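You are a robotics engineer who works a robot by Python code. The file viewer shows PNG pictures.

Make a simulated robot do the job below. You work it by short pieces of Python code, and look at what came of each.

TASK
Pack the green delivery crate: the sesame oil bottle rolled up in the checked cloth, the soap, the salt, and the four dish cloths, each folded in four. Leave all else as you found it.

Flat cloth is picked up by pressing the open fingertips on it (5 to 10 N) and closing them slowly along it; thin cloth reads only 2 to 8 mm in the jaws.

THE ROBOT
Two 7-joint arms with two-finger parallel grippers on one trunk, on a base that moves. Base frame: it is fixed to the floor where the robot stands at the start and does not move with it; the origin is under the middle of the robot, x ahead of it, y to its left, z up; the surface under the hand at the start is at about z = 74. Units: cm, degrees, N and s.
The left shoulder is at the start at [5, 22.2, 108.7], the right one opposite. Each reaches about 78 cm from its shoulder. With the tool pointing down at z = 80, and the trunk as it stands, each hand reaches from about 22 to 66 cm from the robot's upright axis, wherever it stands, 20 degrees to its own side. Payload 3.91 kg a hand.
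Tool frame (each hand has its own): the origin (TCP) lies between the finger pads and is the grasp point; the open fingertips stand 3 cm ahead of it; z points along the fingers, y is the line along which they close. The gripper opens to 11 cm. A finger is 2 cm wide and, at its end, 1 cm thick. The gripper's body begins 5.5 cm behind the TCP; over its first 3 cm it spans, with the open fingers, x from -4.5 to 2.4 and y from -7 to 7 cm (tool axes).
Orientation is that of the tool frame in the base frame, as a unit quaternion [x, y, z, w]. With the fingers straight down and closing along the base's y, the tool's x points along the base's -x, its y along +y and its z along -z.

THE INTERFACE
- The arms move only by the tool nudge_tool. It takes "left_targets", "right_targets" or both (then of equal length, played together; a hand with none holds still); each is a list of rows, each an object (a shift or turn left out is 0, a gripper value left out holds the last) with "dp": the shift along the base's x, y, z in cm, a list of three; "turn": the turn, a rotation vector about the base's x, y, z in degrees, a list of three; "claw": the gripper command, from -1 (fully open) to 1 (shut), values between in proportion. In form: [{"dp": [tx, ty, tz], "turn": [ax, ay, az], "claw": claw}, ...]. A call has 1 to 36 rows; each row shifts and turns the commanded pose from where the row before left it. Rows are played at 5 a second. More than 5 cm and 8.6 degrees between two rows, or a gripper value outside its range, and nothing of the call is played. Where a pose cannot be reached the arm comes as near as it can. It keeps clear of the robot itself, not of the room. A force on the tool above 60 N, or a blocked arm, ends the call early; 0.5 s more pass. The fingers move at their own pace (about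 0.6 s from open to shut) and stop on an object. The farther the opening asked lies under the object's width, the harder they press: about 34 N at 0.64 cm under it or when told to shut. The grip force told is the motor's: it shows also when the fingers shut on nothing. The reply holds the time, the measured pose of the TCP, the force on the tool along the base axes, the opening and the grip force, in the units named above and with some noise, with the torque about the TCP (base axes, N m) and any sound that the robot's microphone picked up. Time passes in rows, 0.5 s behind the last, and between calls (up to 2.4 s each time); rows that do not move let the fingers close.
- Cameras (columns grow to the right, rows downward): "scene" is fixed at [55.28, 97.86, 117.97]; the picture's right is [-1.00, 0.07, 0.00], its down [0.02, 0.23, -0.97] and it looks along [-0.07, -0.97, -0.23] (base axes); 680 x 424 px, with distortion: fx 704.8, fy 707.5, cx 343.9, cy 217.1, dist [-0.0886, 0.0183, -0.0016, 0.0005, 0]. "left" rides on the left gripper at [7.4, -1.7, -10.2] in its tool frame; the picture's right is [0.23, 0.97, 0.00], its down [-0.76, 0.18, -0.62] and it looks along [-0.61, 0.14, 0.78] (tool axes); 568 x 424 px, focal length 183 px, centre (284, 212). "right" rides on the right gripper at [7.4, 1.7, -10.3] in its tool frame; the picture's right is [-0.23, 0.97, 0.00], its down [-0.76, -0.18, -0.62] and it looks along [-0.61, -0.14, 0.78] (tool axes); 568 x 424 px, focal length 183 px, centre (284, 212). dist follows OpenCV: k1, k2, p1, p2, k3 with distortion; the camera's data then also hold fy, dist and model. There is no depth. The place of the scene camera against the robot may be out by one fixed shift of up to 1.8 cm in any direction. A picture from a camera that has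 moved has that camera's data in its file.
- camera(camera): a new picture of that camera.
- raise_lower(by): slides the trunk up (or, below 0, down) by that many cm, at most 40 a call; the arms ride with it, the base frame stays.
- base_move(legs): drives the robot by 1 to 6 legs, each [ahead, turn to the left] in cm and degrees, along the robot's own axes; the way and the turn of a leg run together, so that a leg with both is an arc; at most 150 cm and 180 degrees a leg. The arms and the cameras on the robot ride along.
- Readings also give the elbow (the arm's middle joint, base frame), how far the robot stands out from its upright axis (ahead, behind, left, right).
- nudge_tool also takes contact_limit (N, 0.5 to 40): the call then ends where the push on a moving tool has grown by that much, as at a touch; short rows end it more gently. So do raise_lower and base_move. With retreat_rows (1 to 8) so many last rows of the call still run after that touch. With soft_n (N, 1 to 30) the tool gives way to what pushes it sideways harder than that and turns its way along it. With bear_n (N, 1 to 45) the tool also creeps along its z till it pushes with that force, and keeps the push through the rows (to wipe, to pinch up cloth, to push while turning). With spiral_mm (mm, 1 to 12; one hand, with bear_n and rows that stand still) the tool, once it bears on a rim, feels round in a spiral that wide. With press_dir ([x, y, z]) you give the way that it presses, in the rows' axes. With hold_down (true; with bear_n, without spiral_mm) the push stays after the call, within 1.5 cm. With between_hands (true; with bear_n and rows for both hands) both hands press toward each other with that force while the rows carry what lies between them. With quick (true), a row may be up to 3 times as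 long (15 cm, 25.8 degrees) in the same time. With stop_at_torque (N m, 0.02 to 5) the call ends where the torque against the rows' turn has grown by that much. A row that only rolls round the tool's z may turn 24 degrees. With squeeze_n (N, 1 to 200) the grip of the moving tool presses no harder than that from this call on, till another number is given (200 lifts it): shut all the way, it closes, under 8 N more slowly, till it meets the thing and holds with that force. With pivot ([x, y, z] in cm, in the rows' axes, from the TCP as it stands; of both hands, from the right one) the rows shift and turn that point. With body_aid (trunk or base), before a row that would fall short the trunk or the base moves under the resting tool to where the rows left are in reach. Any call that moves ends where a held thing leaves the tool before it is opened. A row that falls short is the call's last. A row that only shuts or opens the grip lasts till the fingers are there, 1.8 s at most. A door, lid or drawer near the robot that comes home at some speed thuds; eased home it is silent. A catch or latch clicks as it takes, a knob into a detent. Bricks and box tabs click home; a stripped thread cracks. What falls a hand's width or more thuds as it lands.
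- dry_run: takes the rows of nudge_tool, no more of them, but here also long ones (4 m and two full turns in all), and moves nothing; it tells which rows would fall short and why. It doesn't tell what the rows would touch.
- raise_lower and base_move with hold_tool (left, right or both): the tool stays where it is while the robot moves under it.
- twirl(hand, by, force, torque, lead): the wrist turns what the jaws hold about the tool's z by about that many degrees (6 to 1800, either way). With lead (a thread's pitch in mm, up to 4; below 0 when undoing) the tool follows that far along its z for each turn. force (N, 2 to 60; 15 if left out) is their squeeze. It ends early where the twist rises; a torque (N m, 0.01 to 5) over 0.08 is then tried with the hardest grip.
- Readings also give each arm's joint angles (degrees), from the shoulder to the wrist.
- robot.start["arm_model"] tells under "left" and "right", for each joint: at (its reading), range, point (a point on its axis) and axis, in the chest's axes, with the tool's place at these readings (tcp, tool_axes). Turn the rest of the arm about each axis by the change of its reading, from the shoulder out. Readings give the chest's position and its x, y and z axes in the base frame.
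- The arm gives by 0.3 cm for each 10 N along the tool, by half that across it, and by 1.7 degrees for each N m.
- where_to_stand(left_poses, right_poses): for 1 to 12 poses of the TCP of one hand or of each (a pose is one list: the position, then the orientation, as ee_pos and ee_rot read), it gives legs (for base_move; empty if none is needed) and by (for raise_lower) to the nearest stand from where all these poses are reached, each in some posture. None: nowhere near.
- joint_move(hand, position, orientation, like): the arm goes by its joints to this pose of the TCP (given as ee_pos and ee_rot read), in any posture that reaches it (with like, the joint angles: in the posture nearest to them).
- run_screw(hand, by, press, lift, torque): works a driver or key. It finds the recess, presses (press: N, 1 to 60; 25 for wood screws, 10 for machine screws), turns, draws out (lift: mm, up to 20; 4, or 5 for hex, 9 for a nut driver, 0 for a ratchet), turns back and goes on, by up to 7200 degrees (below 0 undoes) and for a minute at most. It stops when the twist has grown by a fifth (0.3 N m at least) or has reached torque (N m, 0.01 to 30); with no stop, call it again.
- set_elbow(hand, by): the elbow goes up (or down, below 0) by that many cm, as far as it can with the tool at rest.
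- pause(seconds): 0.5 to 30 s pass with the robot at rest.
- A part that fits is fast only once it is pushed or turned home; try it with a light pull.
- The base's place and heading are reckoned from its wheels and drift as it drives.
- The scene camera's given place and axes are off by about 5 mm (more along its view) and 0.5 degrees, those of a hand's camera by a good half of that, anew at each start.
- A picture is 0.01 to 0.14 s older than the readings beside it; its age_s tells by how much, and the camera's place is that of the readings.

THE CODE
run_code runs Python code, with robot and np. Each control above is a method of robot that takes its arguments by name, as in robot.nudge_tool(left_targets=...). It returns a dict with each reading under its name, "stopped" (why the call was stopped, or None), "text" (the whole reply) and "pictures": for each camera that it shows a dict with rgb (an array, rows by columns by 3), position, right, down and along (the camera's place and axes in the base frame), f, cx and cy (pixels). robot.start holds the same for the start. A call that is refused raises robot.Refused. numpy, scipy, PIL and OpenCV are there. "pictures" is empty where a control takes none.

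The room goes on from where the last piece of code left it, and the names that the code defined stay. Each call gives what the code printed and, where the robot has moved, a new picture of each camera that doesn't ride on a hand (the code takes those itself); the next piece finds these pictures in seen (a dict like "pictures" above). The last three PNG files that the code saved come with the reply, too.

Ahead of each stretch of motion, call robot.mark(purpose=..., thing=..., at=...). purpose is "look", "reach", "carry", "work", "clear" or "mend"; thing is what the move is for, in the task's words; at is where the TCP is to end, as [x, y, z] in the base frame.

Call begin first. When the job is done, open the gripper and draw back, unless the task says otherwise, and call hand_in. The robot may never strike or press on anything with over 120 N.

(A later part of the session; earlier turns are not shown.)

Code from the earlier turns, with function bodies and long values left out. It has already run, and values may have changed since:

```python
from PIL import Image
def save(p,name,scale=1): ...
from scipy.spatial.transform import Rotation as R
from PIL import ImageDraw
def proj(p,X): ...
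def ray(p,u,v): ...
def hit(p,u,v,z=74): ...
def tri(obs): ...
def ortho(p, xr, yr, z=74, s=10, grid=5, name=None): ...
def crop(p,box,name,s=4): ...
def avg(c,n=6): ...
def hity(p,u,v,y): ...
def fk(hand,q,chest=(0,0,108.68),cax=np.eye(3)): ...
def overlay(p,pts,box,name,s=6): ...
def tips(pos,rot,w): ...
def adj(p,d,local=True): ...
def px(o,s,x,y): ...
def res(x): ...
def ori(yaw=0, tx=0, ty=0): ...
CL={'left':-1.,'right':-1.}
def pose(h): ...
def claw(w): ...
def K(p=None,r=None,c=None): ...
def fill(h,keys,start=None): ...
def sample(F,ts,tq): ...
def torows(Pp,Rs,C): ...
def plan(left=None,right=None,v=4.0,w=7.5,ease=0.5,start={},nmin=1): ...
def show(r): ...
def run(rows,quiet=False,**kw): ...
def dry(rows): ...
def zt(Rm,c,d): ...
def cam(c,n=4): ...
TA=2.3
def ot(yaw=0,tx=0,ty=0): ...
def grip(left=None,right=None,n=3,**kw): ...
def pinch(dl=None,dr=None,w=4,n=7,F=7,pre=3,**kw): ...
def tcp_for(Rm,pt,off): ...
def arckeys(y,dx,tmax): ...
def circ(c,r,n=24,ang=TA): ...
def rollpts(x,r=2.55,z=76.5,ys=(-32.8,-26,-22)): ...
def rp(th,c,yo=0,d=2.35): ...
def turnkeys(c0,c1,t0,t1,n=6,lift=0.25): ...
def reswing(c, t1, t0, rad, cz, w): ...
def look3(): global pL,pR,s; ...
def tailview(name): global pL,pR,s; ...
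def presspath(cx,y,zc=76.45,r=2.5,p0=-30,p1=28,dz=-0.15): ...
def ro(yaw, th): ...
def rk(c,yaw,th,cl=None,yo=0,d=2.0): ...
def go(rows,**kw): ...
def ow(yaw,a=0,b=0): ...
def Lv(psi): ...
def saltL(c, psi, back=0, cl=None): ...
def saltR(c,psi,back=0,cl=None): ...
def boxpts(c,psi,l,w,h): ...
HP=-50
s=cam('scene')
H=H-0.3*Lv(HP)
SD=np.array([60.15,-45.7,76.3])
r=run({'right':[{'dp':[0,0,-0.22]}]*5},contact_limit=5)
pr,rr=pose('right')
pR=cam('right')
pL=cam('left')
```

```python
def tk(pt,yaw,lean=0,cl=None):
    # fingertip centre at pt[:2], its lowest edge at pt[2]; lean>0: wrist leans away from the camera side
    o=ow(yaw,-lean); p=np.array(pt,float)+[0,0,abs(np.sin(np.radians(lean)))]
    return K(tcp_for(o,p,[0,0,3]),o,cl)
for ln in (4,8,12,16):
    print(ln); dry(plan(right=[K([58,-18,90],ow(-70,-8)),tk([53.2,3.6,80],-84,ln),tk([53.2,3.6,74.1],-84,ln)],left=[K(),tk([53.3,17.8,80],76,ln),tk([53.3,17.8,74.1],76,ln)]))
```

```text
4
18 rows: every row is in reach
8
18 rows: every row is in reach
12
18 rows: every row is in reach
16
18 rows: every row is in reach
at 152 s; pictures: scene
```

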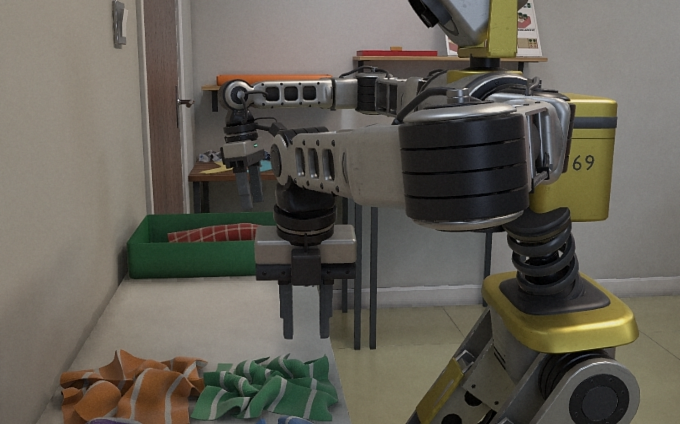

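```python
robot.mark(purpose='reach',thing='green dish cloth',at=tk([53.2,3.6,74.1],-86,15)[0].tolist())
go(plan(right=[K([58,-18,90],ow(-70,-10),claw(3.5)),tk([53.4,3.3,80],-86,15,claw(3))],left=[tk([54.3,18.8,83],84,14),tk([53.4,18.2,80],78,15,claw(3))],v=4.2))
def foot(pt,yaw,w):
    return [np.array(pt,float)+a*Lv(yaw)+b*Lv(yaw+90) for a in(-1,1) for b in(-w/2-1,-w/2,w/2,w/2+1)]
def orth2(p,xr,yr,z,s=30,marks=[],grid=5):
    im=ortho(p,xr,yr,z,s,grid); d=ImageDraw.Draw(im)
    for X in marks:
        u=(yr[1]-X[1])*s; v=(xr[1]-X[0])*s; d.ellipse([u-2,v-2,u+2,v+2],fill=(255,0,0))
    return im
def side(ims,name):
    im=Image.new('RGB',(sum(i.width for i in ims),max(i.height for i in ims))); x=0
    for i in ims: im.paste(i,(x,0)); x+=i.width
    im.save(name)
pR=cam('right');pL=cam('left')
mk=foot([53.3,17.9,74],78,3)+foot([53.2,3.7,74],-86,3)
side([orth2(pL,(48,66),(0,23),74.3,30,mk),orth2(pR,(48,66),(-2,21),74.3,30,mk)],'a.png')
crop(pL,(134,0,434,240),'b.png',4);crop(pR,(134,0,434,240),'c.png',4)
```

```text
16 rows: every row is in reach
t 155.2 stopped=None
 l p[53.56, 18.99, 83.09] z[-0.05 -0.25 -0.97] x[-0.2  -0.95  0.25] F[-0.6, -0.7, -0.2] w3.13 g0 q[86, 69, -105, 137, -97, 66, -34] el[43.2, 49.5, 107.7]
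 r p[53.5, 2.58, 83.08] z[-0.02  0.25 -0.97] x[-0.07  0.96  0.26] F[-0.4, -0.3, 0.2] w2.99 g0 q[85, 20, -102, 124, -105, 66, 13] el[59.6, -30.1, 106.4]
 base [26.02, 0.07, 0.2] chest [25.9, 0.18, 109.15] 
 left joints allow a turn about the tool's z of: [130.0, -200.0] | right joints allow a turn about the tool's z of: [180.0, -190.0]
at 155 s; pictures: scene, a.png, b.png, c.png
```

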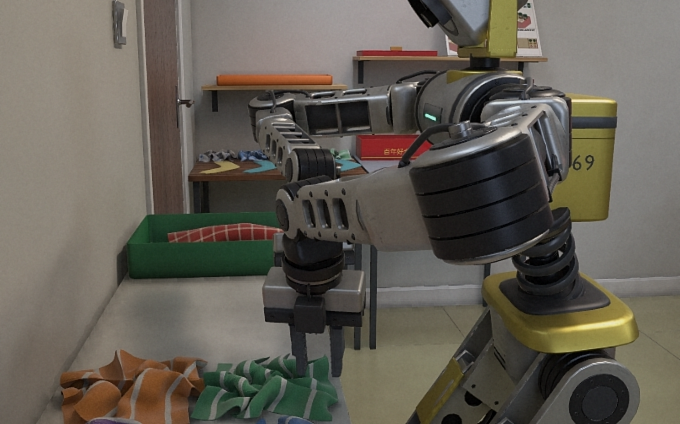

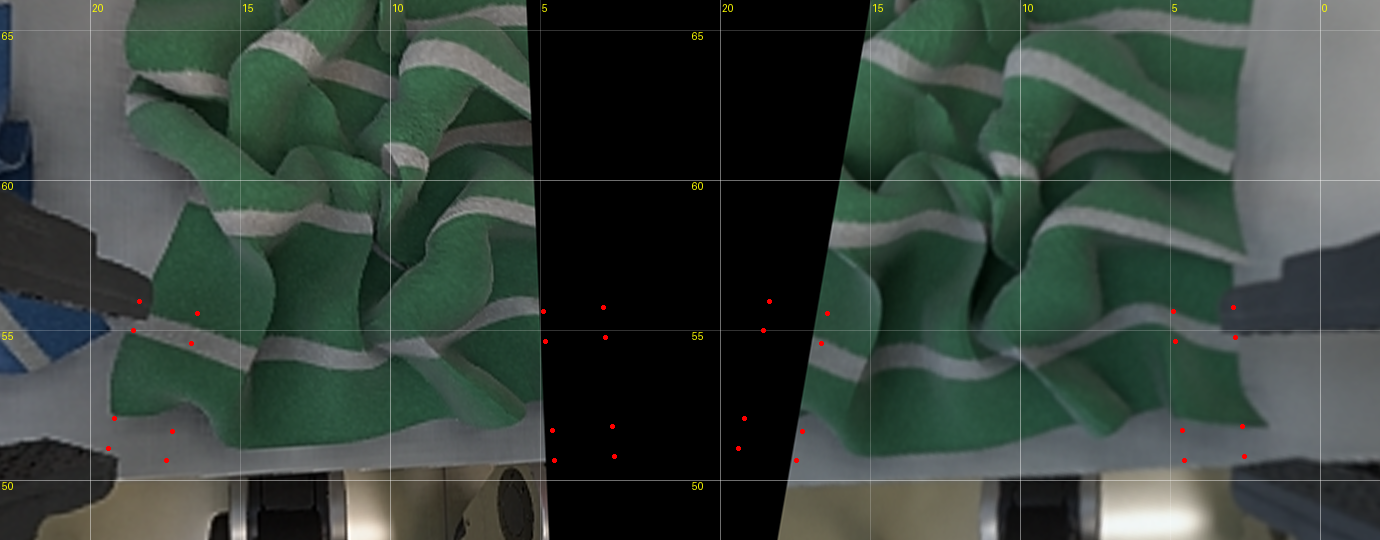

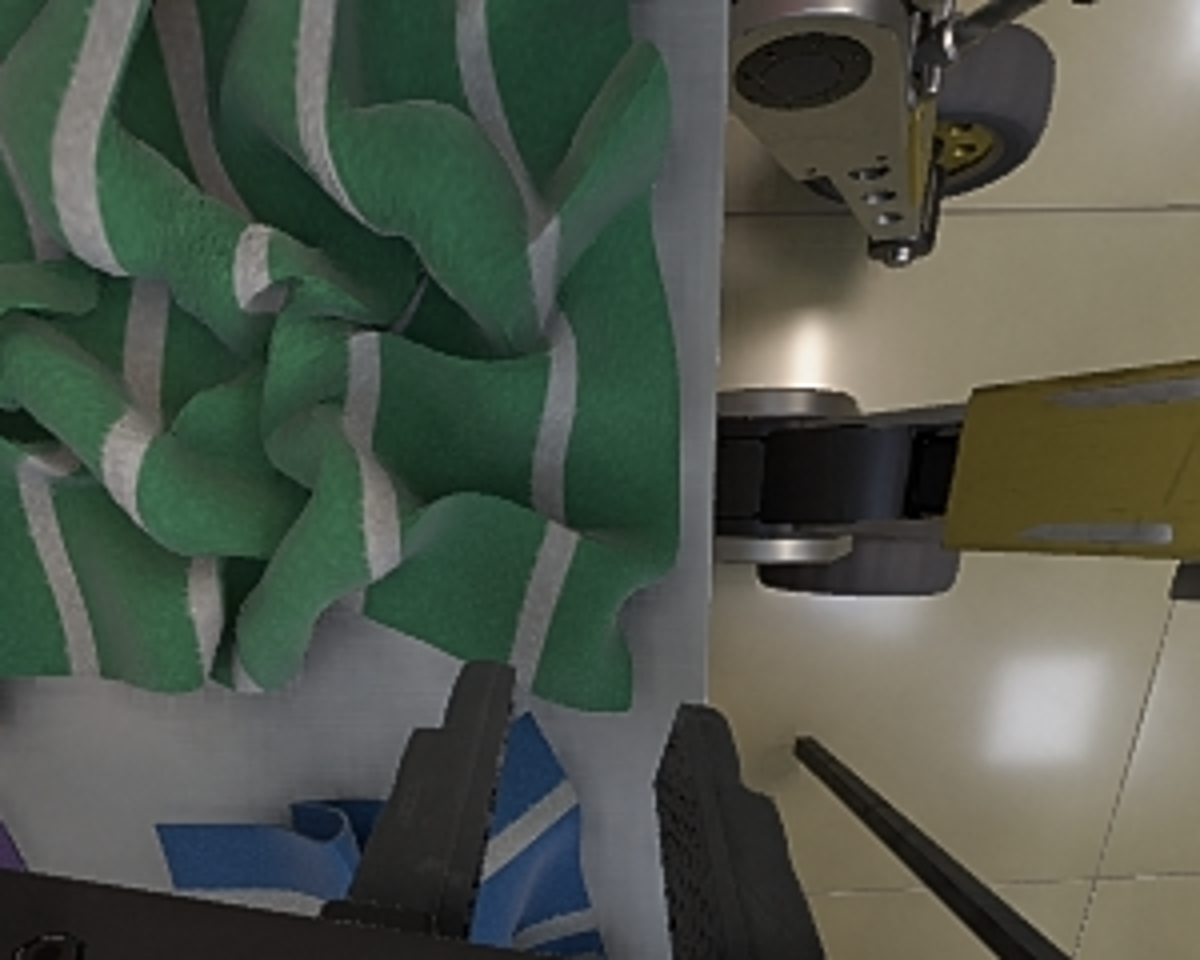

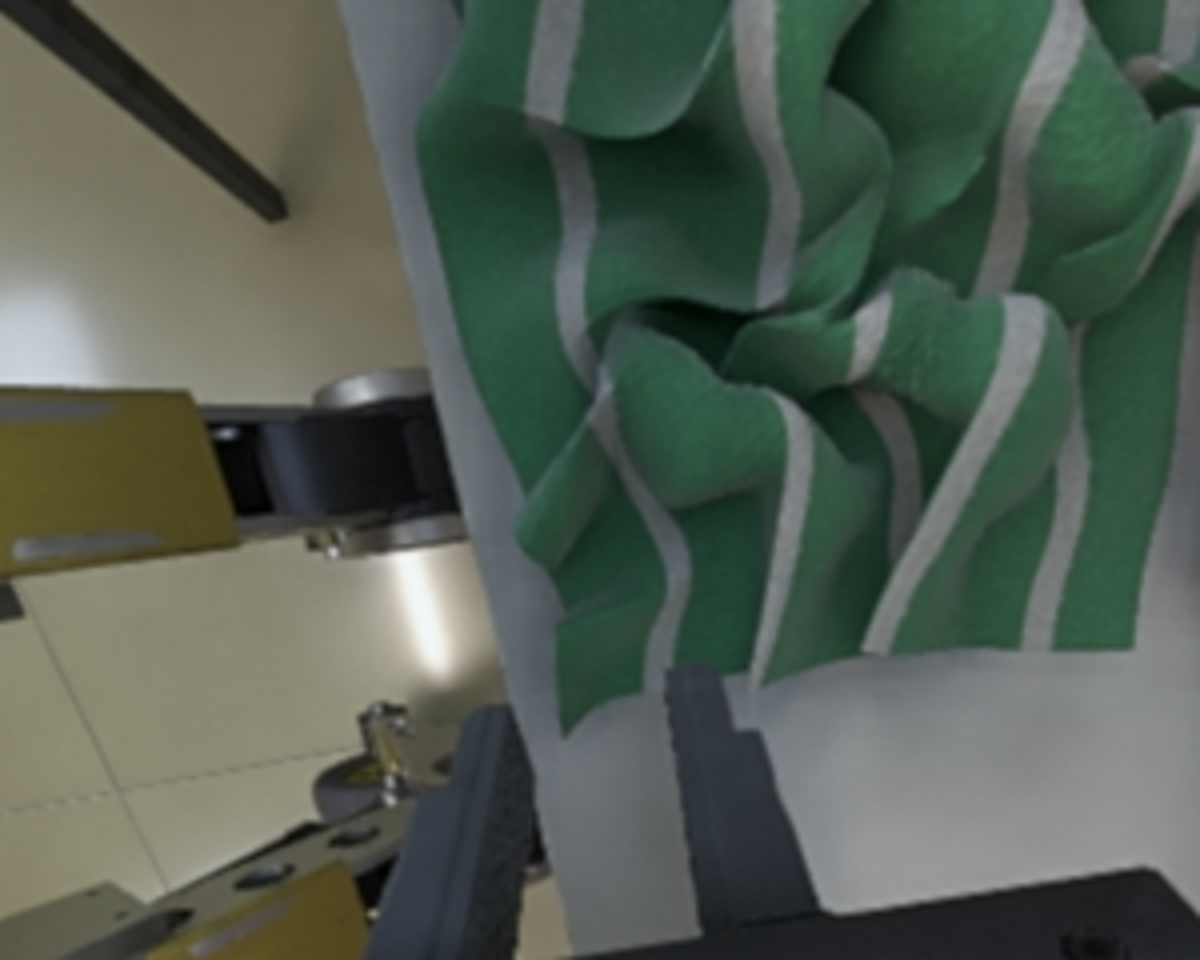

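```python
go(plan(right=[tk([53.25,4.1,74.25],-86,15)],left=[tk([53.2,17.4,74.25],78,15)],v=1.8),quiet=True)
r=pinch(dl=1.4*Lv(-12),dr=1.4*Lv(4),w=3,n=6)
def closeups():
    global pL,pR
    pR=cam('right');pL=cam('left')
    side([crop(pL,(184,60,384,240),'x.png',4),crop(pR,(184,60,384,240),'x.png',4)],'a.png')
closeups()
```

```text
5 rows: every row is in reach
t 158.8 stopped=None
 l p[54.61, 17.74, 77.34] z[-0.06 -0.26 -0.96] x[-0.2  -0.94  0.27] F[-2.2, -0.5, 7.8] w0.22 g34 q[77, 62, -108, 130, -105, 59, -34] el[45.6, 48.0, 105.1]
 r p[54.56, 3.53, 77.28] z[-0.02  0.26 -0.96] x[-0.07  0.96  0.26] F[-2.4, -0.7, 8.0] w0.90 g34 q[79, 17, -108, 116, -112, 61, 10] el[59.4, -28.9, 103.2]
 base [26.02, 0.07, 0.2] chest [25.82, 0.16, 109.14] 
 left joints allow a turn about the tool's z of: [140.0, -210.0] | right joints allow a turn about the tool's z of: [210.0, -210.0]
at 159 s; pictures: scene, x.png, a.png
```

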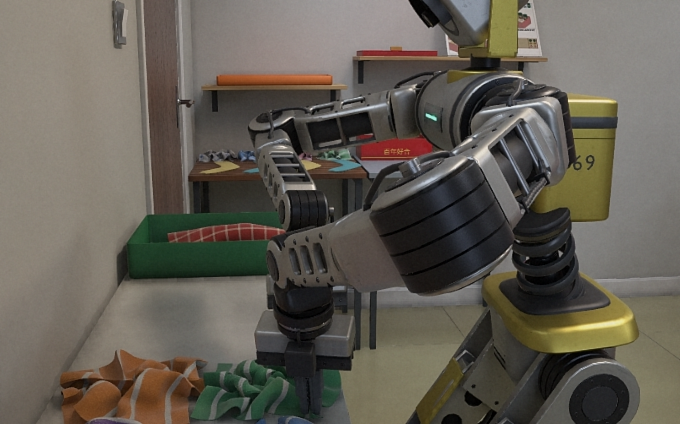

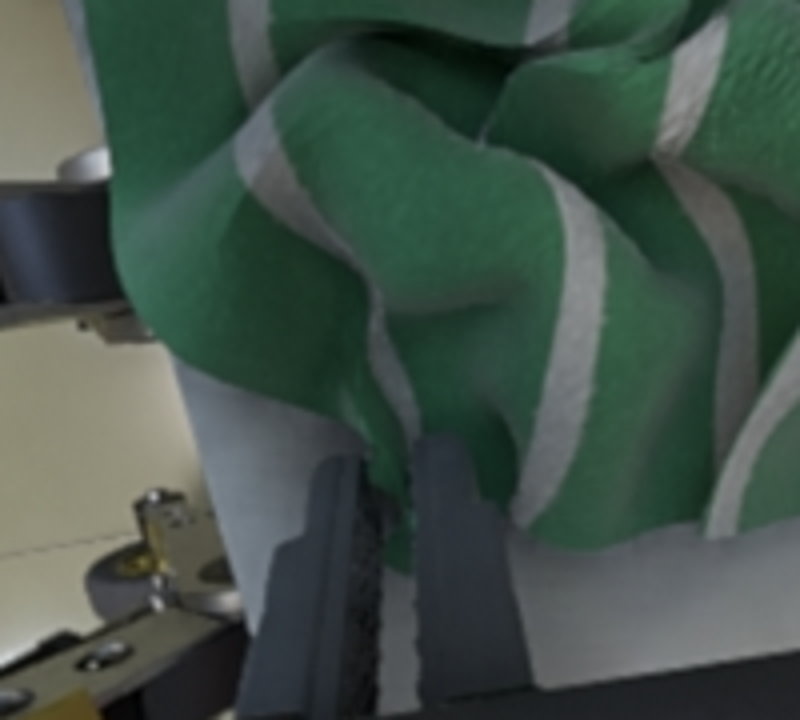

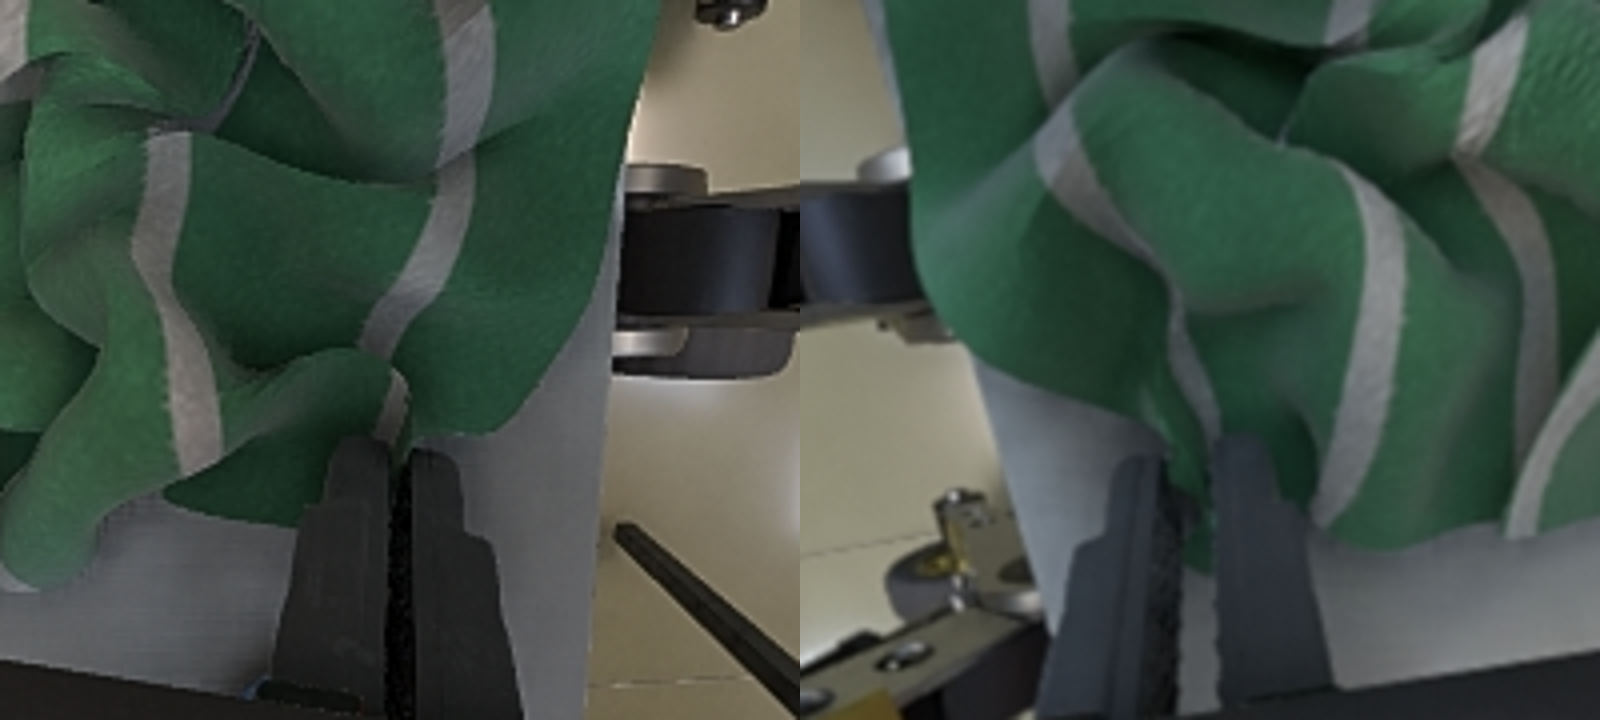

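```python
robot.mark(purpose='carry',thing='green dish cloth',at=tk([59,-21,99],-88,12)[0].tolist())
go(plan(left=[tk([55.5,17.2,79],82,15),tk([58,13,91],88,13),tk([58.3,-2,99],92,12)],right=[tk([55.5,2.2,79],-86,15),tk([58.3,-5,91],-88,13),tk([59,-21,99],-88,12)],v=[2.5,3.5,3.5]))
def look(box=(40,150,400,424),sc=4):
    global pL,pR,s
    pR=cam('right');pL=cam('left');s=cam('scene')
    crop(pL,(0,0,568,290),'a.png',2);crop(pR,(0,0,568,290),'b.png',2);crop(s,box,'c.png',sc)
look()
```

```text
13 rows: every row is in reach
t 162.0 stopped=None
 l p[58.44, -1.41, 101.87] z[ 0.   -0.2  -0.98] x[ 0.03 -0.98  0.2 ] F[0.5, -0.2, -1.7] w0.25 g34 q[109, 21, -86, 112, -71, 81, 4] el[57.7, 31.2, 118.4]
 r p[59.2, -21.66, 101.89] z[-0.01  0.21 -0.98] x[-0.03  0.98  0.21] F[0.9, 0.4, 0.9] w0.90 g34 q[107, 68, -84, 124, -66, 94, -31] el[43.7, -48.7, 113.1]
 base [26.02, 0.07, 0.2] chest [25.91, 0.2, 109.11] 
 left joints allow a turn about the tool's z of: [180.0, -230.0] | right joints allow a turn about the tool's z of: [210.0, -140.0]
at 165 s; pictures: scene, a.png, b.png, c.png
```

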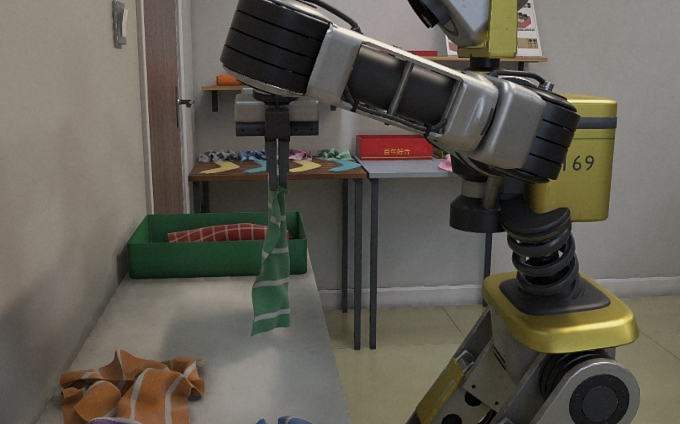

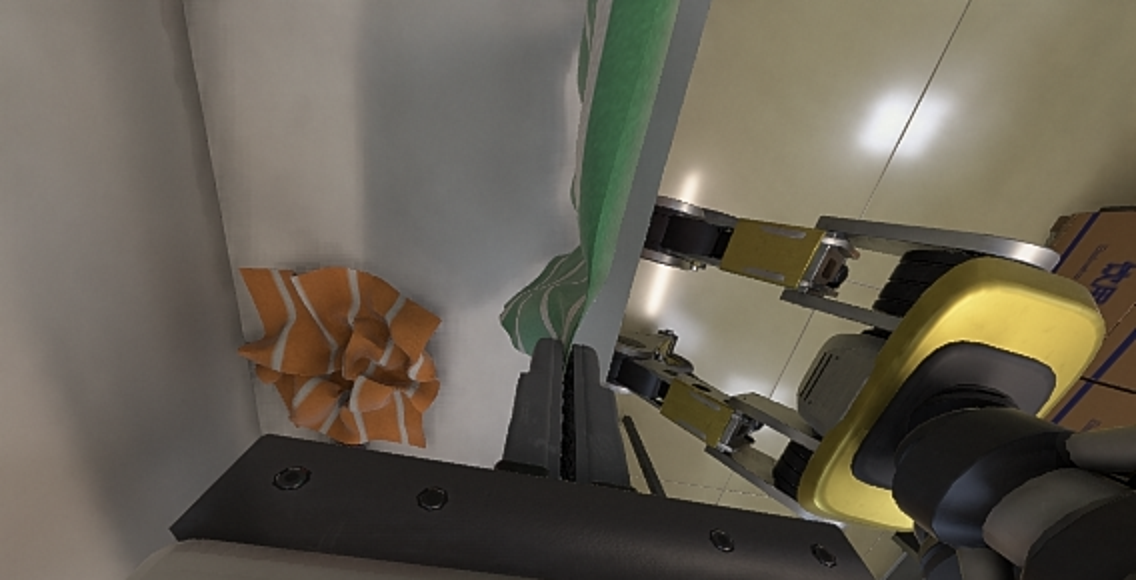

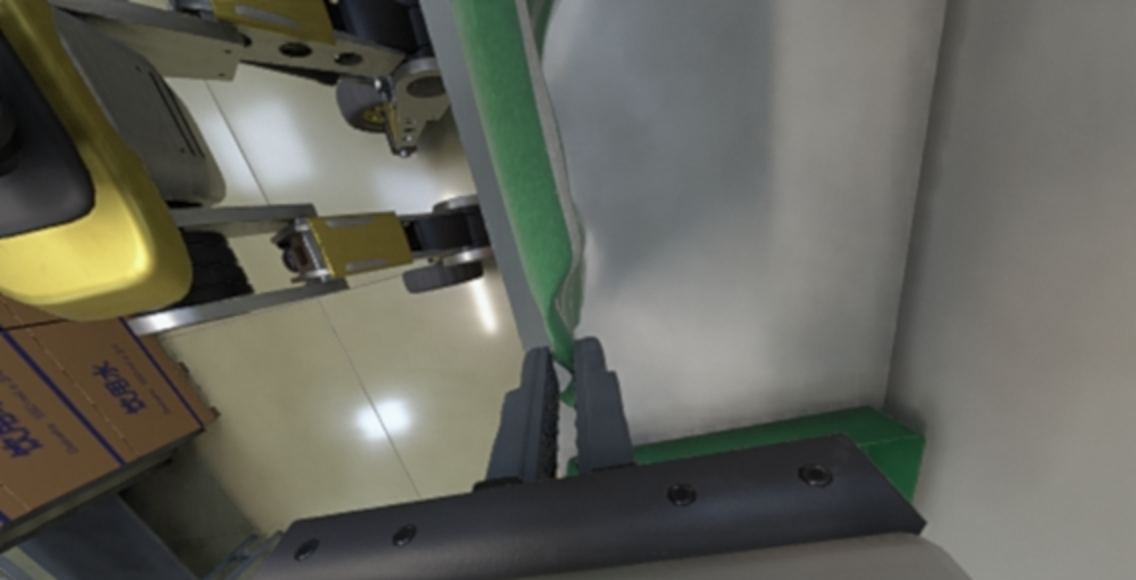

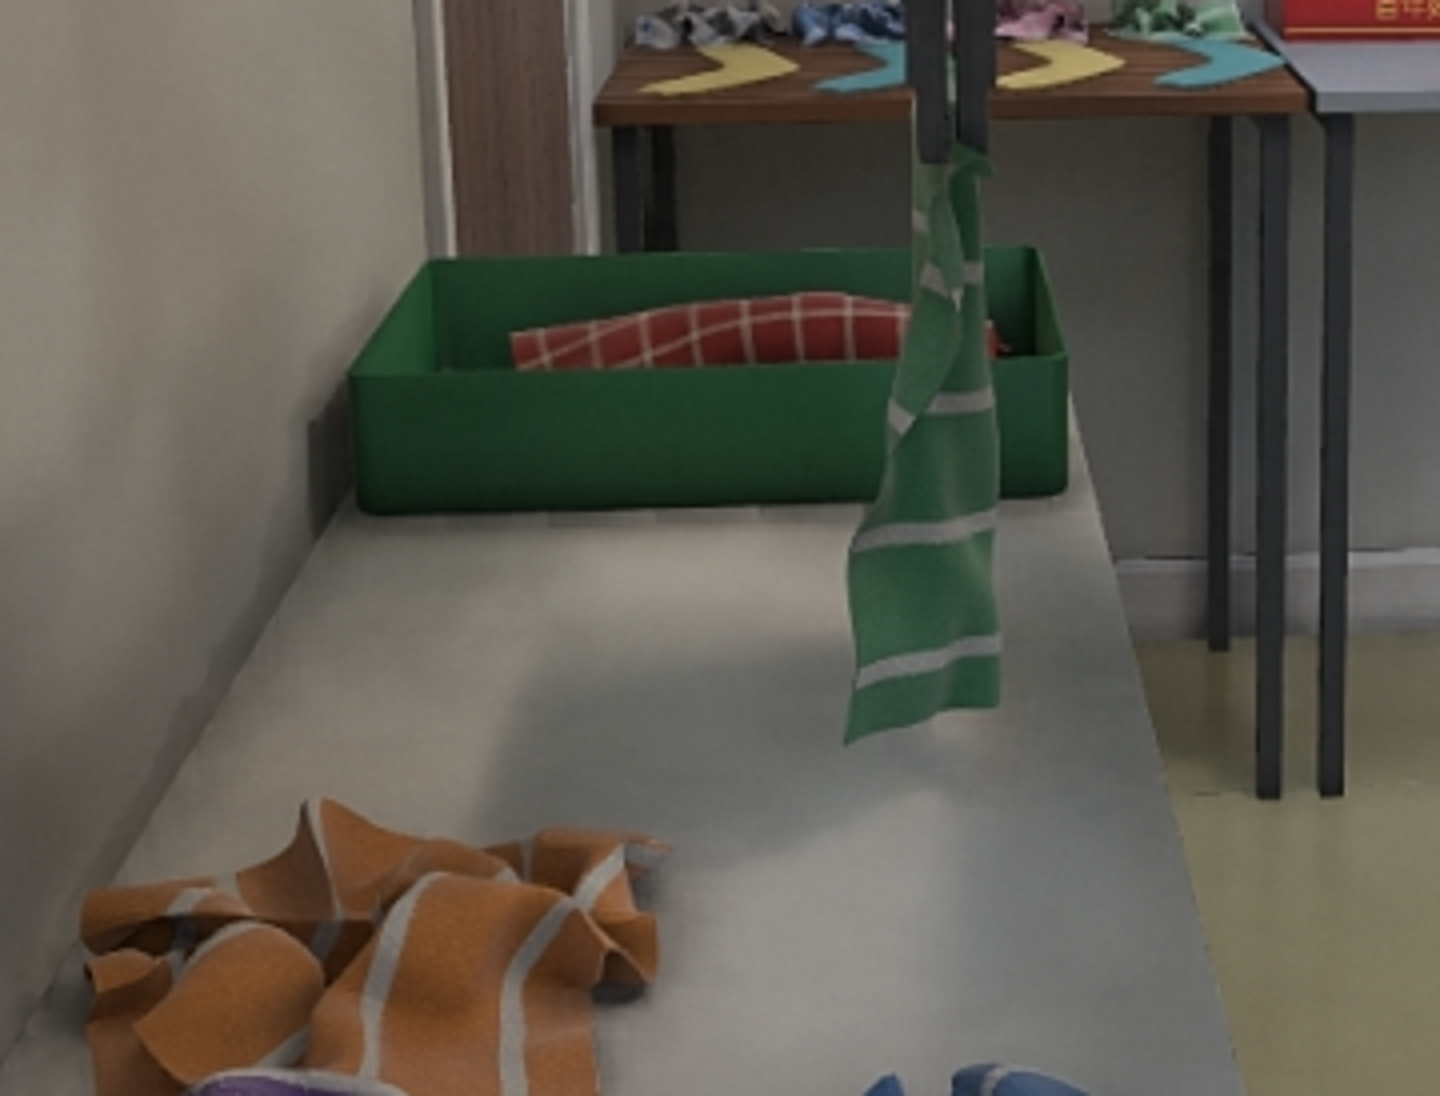

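```python
pL=cam('left',8)
crop(pL,(220,60,340,200),'a.png',7); crop(pR,(210,0,330,220),'b.png',5)
for y in (-1,-3,-5): print(hity(s,*px((40,150),4,846,745),y), hity(s,*px((40,150),4,1000,706),y))
print([hity(s,*px((40,150),4,u,v),-2).round(1) for u,v in [(858,680),(852,547),(895,415),(930,277)]])
```

```text
[62.69359025 -1.         77.05073353] [57.00923637 -1.         78.45232901]
[62.82958295 -3.         76.22941046] [57.02861936 -3.         77.65975849]
[62.96557565 -5.         75.40808739] [57.04800235 -5.         76.86718796]
[array([62.2, -2. , 79.2]), array([62.3, -2. , 84.3]), array([60.6, -2. , 89.3]), array([59.3, -2. , 94.4])]
at 165 s; pictures: a.png, b.png
```

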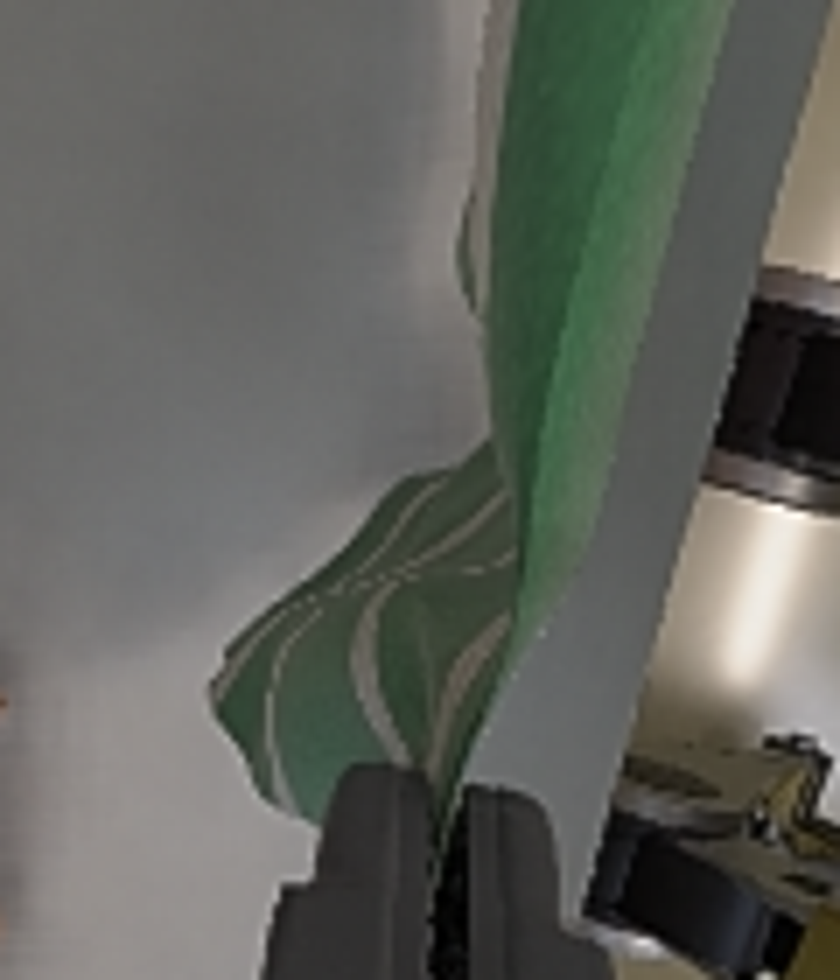

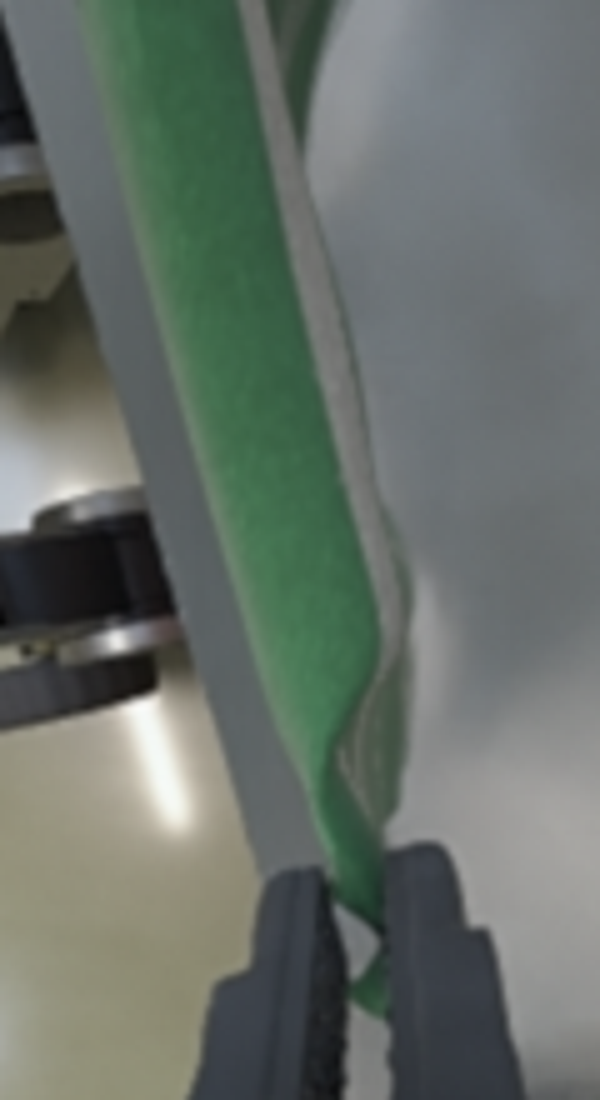

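```python
def two(x,z,yc,sp,lean=10,cl=None):
    c=np.array([x,yc,z]); e=Lv(90+TA)*sp/2
    return tk(c+e,90+TA,lean,cl),tk(c-e,-90+TA,lean,cl)
def twoplan(pts,**kw):
    ks=[two(*p) for p in pts]
    return plan(left=[k[0] for k in ks],right=[k[1] for k in ks],**kw)
robot.mark(purpose='work',thing='green dish cloth',at=two(74,83.5,-13,21.3)[1][0].tolist())
go(twoplan([(57.3,97.8,-13.5,21.3),(59.3,95.3,-13.5,21.3),(63.5,91.8,-13.4,21.3),(69,87.3,-13.2,21.3),(74,83.5,-13,21.3)],v=[1.2,1.6,2,2,2]))
def top(xr=(48,84),yr=(-32,6),z=74.2,marks=[],sc=19):
    global pL,pR,s
    pR=cam('right');pL=cam('left');s=cam('scene')
    side([orth2(pL,xr,yr,z,sc,marks),orth2(pR,xr,yr,z,sc,marks)],'a.png')
    crop(s,(90,210,350,390),'c.png',5)
top()
```

```text
16 rows: every row is in reach
t 168.3 stopped=None
 l p[73.42, -2.22, 86.76] z[ 0.01 -0.19 -0.98] x[ 0.04 -0.98  0.19] F[-0.1, -10.9, -1.0] w0.25 g34 q[91, 12, -98, 80, -84, 72, -22] el[60.3, 26.9, 109.2]
 r p[74.37, -23.76, 86.67] z[-0.01  0.18 -0.98] x[-0.04  0.98  0.18] F[-1.1, 8.5, -0.1] w0.86 g33 q[89, 52, -96, 91, -82, 77, -54] el[51.2, -44.0, 108.6]
 base [26.02, 0.07, 0.2] chest [25.9, 0.17, 109.15] 
 left joints allow a turn about the tool's z of: [150.0, -220.0] | right joints allow a turn about the tool's z of: [230.0, -110.0]
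at 168 s; pictures: scene, a.png, c.png
```

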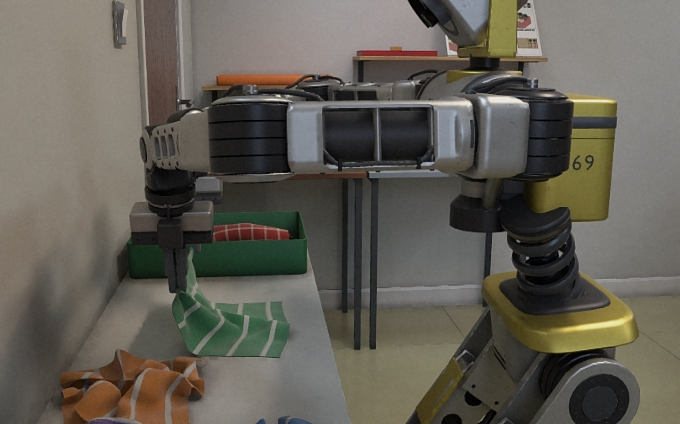

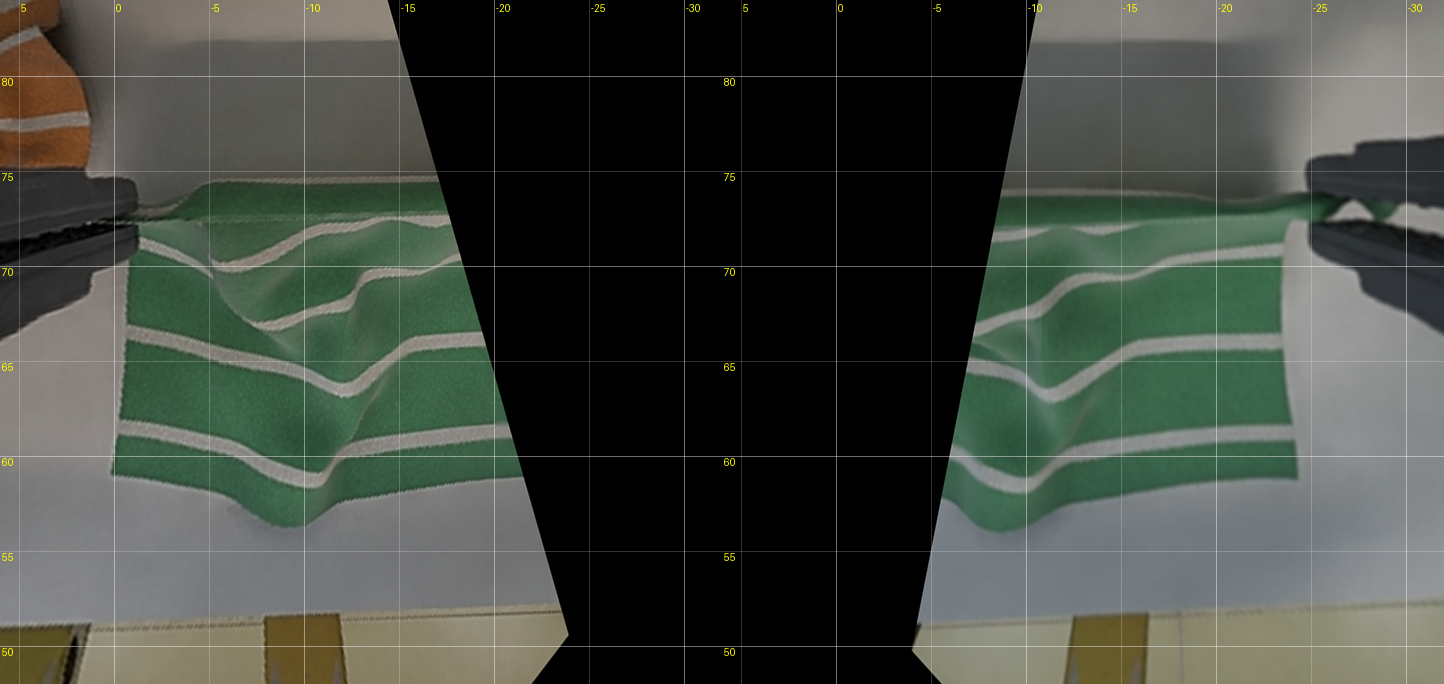

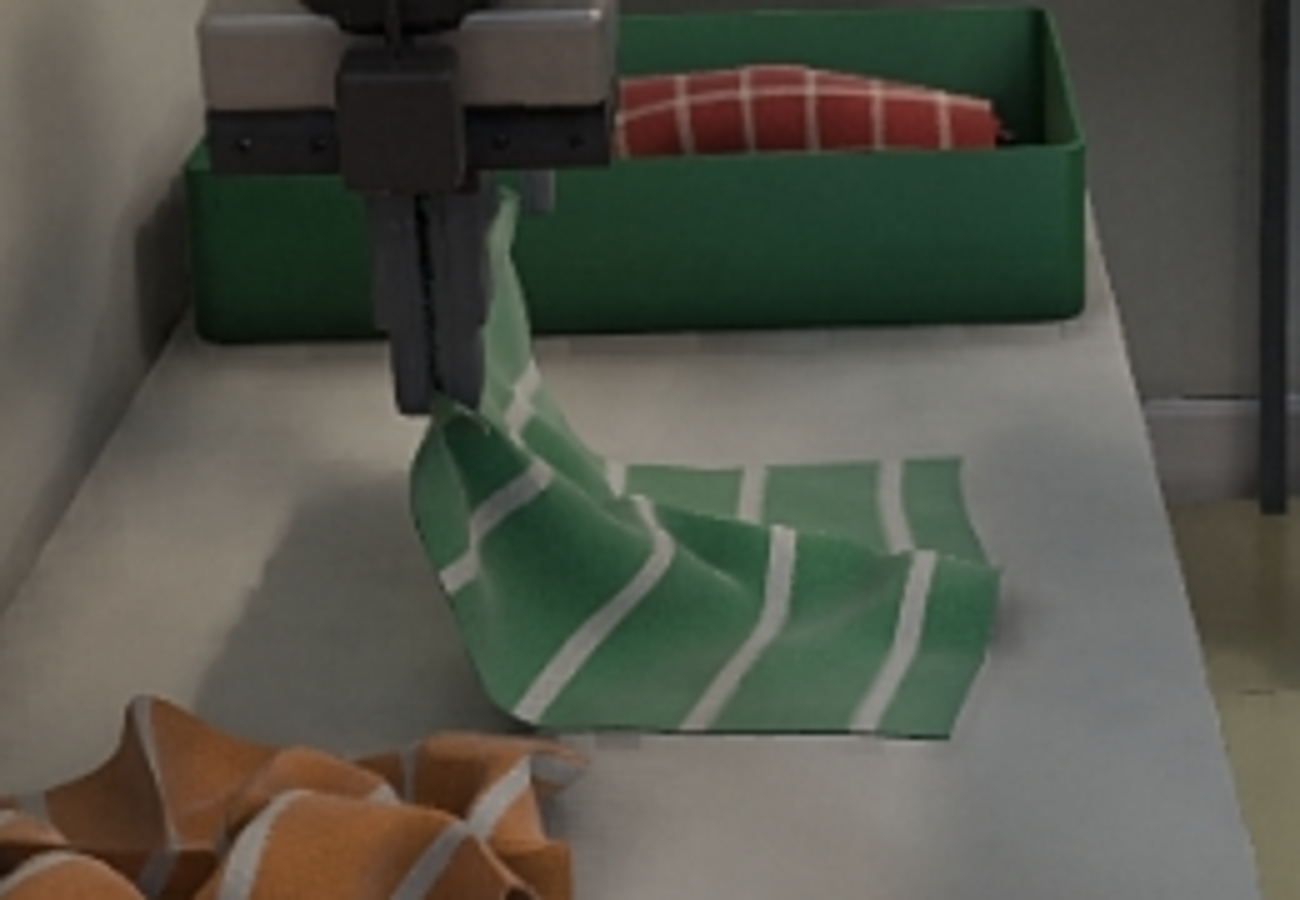

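```python
CMD={}
_run=run
def run(rows,quiet=False,**kw):
    st0={h:cpose(h) for h in rows}
    r=_run(rows,quiet=quiet,**kw)
    for h,rs in rows.items():
        if r['stopped'] or 'bear_n' in kw or 'out of reach' in r['text']: CMD.pop(h,None); continue
        p,o=st0[h]
        for x in rs:
            p=p+np.array(x.get('dp',[0,0,0])); o=R.from_rotvec(np.radians(x.get('turn',[0,0,0])))*o
        CMD[h]=(p,o)
        if np.linalg.norm(r[h+'_contact_force'])<3.5: CMD.pop(h)
    return r
def cpose(h): return CMD.get(h) or pose(h)
def fill(h,keys,start=None):
    p,r=start if start else cpose(h); c=CL[h]; out=[(p,r,c)]
    for k in keys:
        p=p if k[0] is None else np.array(k[0],float); r=r if k[1] is None else k[1]; c=c if k[2] is None else k[2]
        out.append((p,r,c))
    return out
kl,kr=two(74,83.5,-13,21.3); print(kl[0],kr[0]); CMD['left']=kl[:2]; CMD['right']=kr[:2]
go(twoplan([(77.5,80.5,-12.9,20.2),(81,77,-12.8,20.2)],v=[1.6,1.6]))
top(xr=(50,86))
```

```text
[73.55168997 -1.83805483 86.62807144] [ 74.44831003 -24.16194517  86.62807144]
7 rows: every row is in reach
t 170.2 stopped=None
 l p[80.51, -2.3, 80.19] z[ 0.01 -0.18 -0.98] x[ 0.04 -0.98  0.18] F[0.6, -3.6, -0.7] w0.25 g34 q[82, 1, -98, 49, -84, 70, -41] el[60.2, 21.0, 104.7]
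 r p[81.35, -23.31, 80.1] z[-0.01  0.17 -0.98] x[-0.04  0.98  0.17] F[1.0, 1.9, 0.5] w0.86 g33 q[81, 37, -96, 64, -82, 73, -66] el[55.8, -38.1, 105.2]
 base [26.02, 0.07, 0.2] chest [25.89, 0.18, 109.15] 
 left joints allow a turn about the tool's z of: [130.0, -210.0] | right joints allow a turn about the tool's z of: [240.0, -100.0]
at 170 s; pictures: scene, a.png, c.png
```

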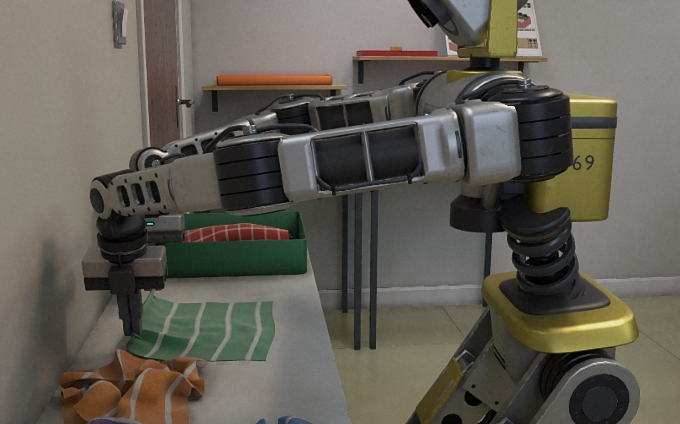

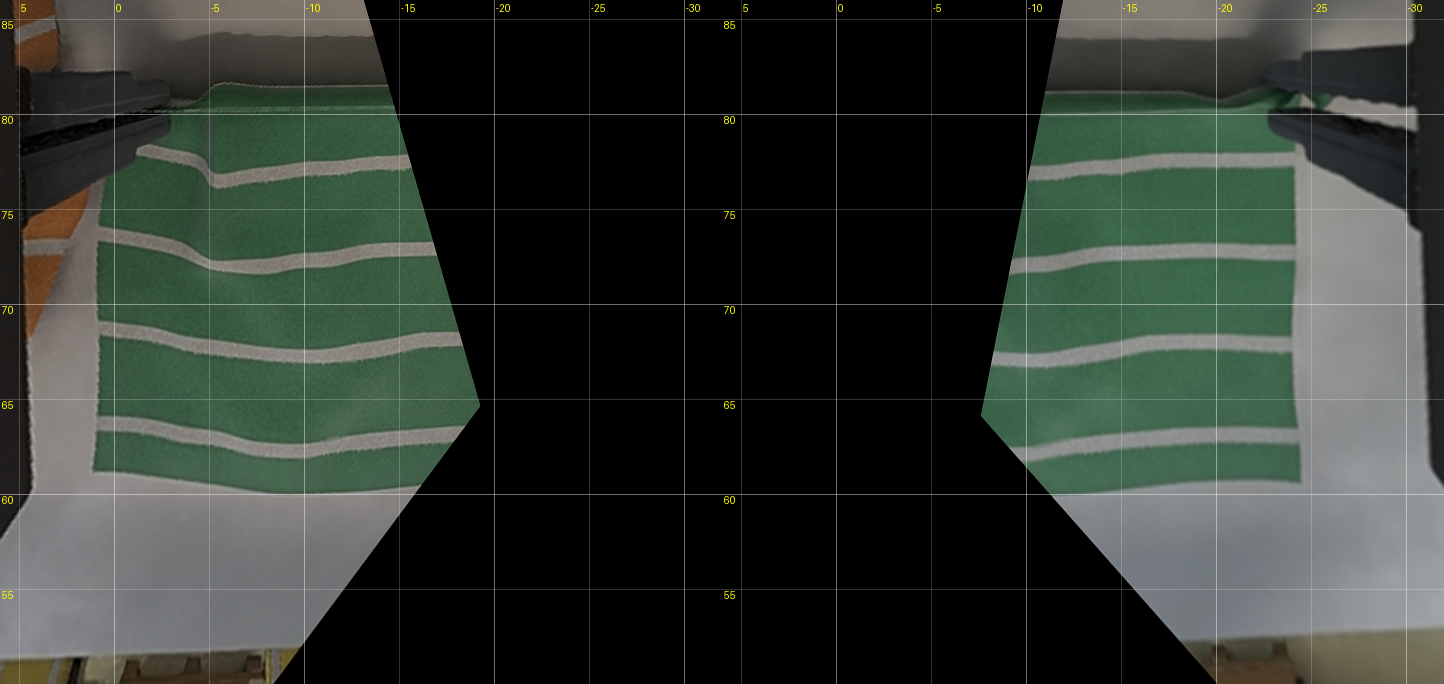

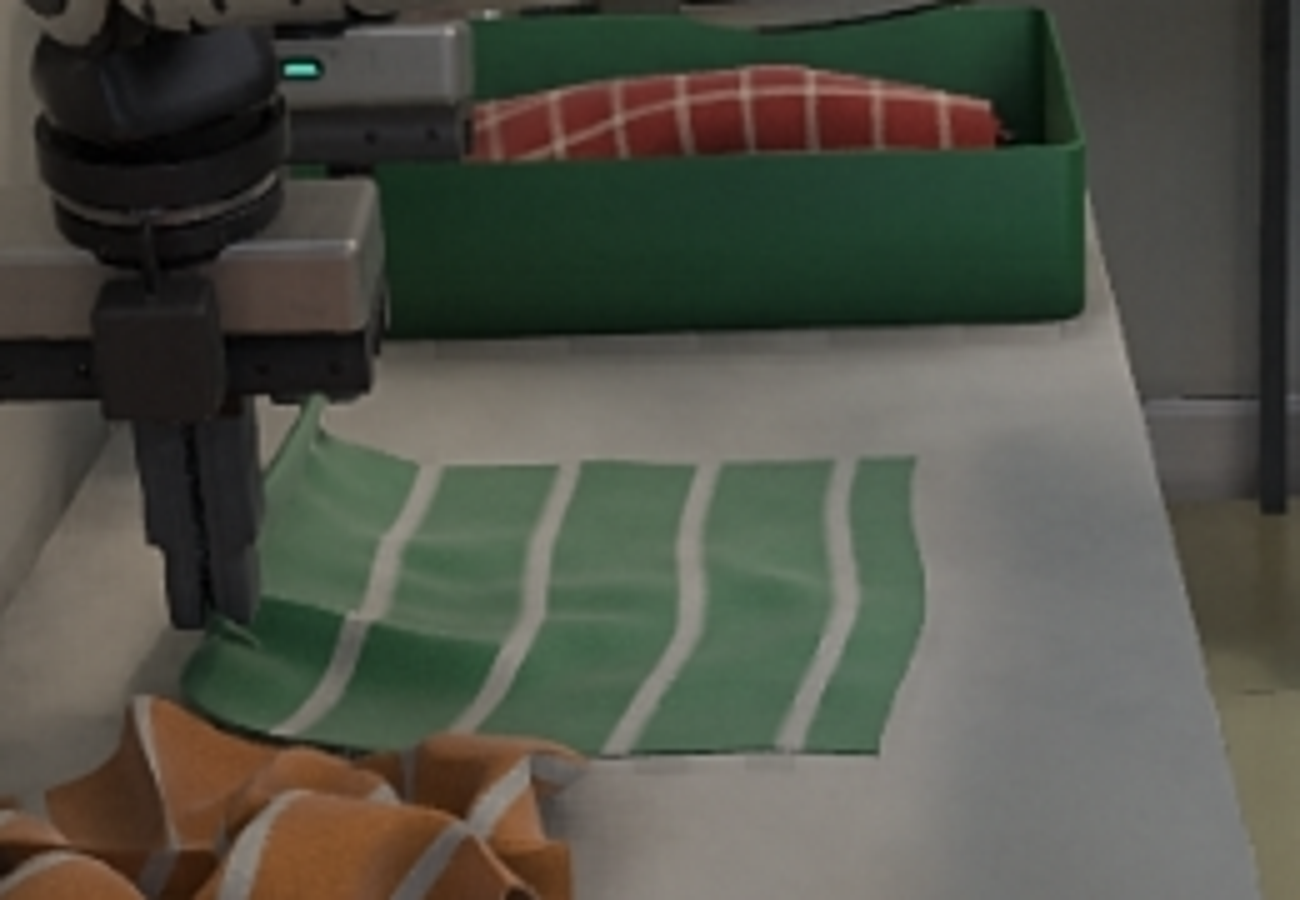

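```python
def pairkeys(pts,lean=10):
    # pts: (xl,yl,xr,yr,z[,claw])
    kl=[];kr=[]
    for q in pts:
        a=np.degrees(np.arctan2(q[2]-q[0],q[1]-q[3])); cl=q[5] if len(q)>5 else None
        kl.append(tk([q[0],q[1],q[4]],90+a,lean,cl)); kr.append(tk([q[2],q[3],q[4]],-90+a,lean,cl))
    return dict(left=kl,right=kr)
robot.mark(purpose='work',thing='green dish cloth',at=[63.1,-23.3,78])
go(plan(**pairkeys([(78.8,-2.7,79.3,-22.7,80),(74,-2.6,74,-22.6,82),(68.5,-2.5,68.1,-22.5,80.5),(64.9,-2.5,64.3,-22.5,77.4),(63.6,-2.5,63.0,-22.5,75.1)]),v=[2,2.3,2.3,2,1.3]))
top(xr=(50,82))
```

```text
13 rows: every row is in reach
t 173.2 stopped=None
 l p[63.54, -2.05, 78.22] z[-0.   -0.18 -0.98] x[-0.03 -0.98  0.18] F[0.9, -2.9, -1.3] w0.25 g34 q[85, 15, -107, 100, -98, 63, -6] el[59.8, 28.5, 105.8]
 r p[63.09, -23.06, 78.28] z[ 0.01  0.17 -0.98] x[0.03 0.98 0.17] F[-0.4, 2.3, 1.7] w0.86 g33 q[80, 64, -102, 116, -98, 64, -35] el[45.7, -47.8, 106.0]
 base [26.02, 0.07, 0.2] chest [25.89, 0.18, 109.11] 
 left joints allow a turn about the tool's z of: [160.0, -180.0] | right joints allow a turn about the tool's z of: [200.0, -130.0]
at 173 s; pictures: scene, a.png, c.png
```

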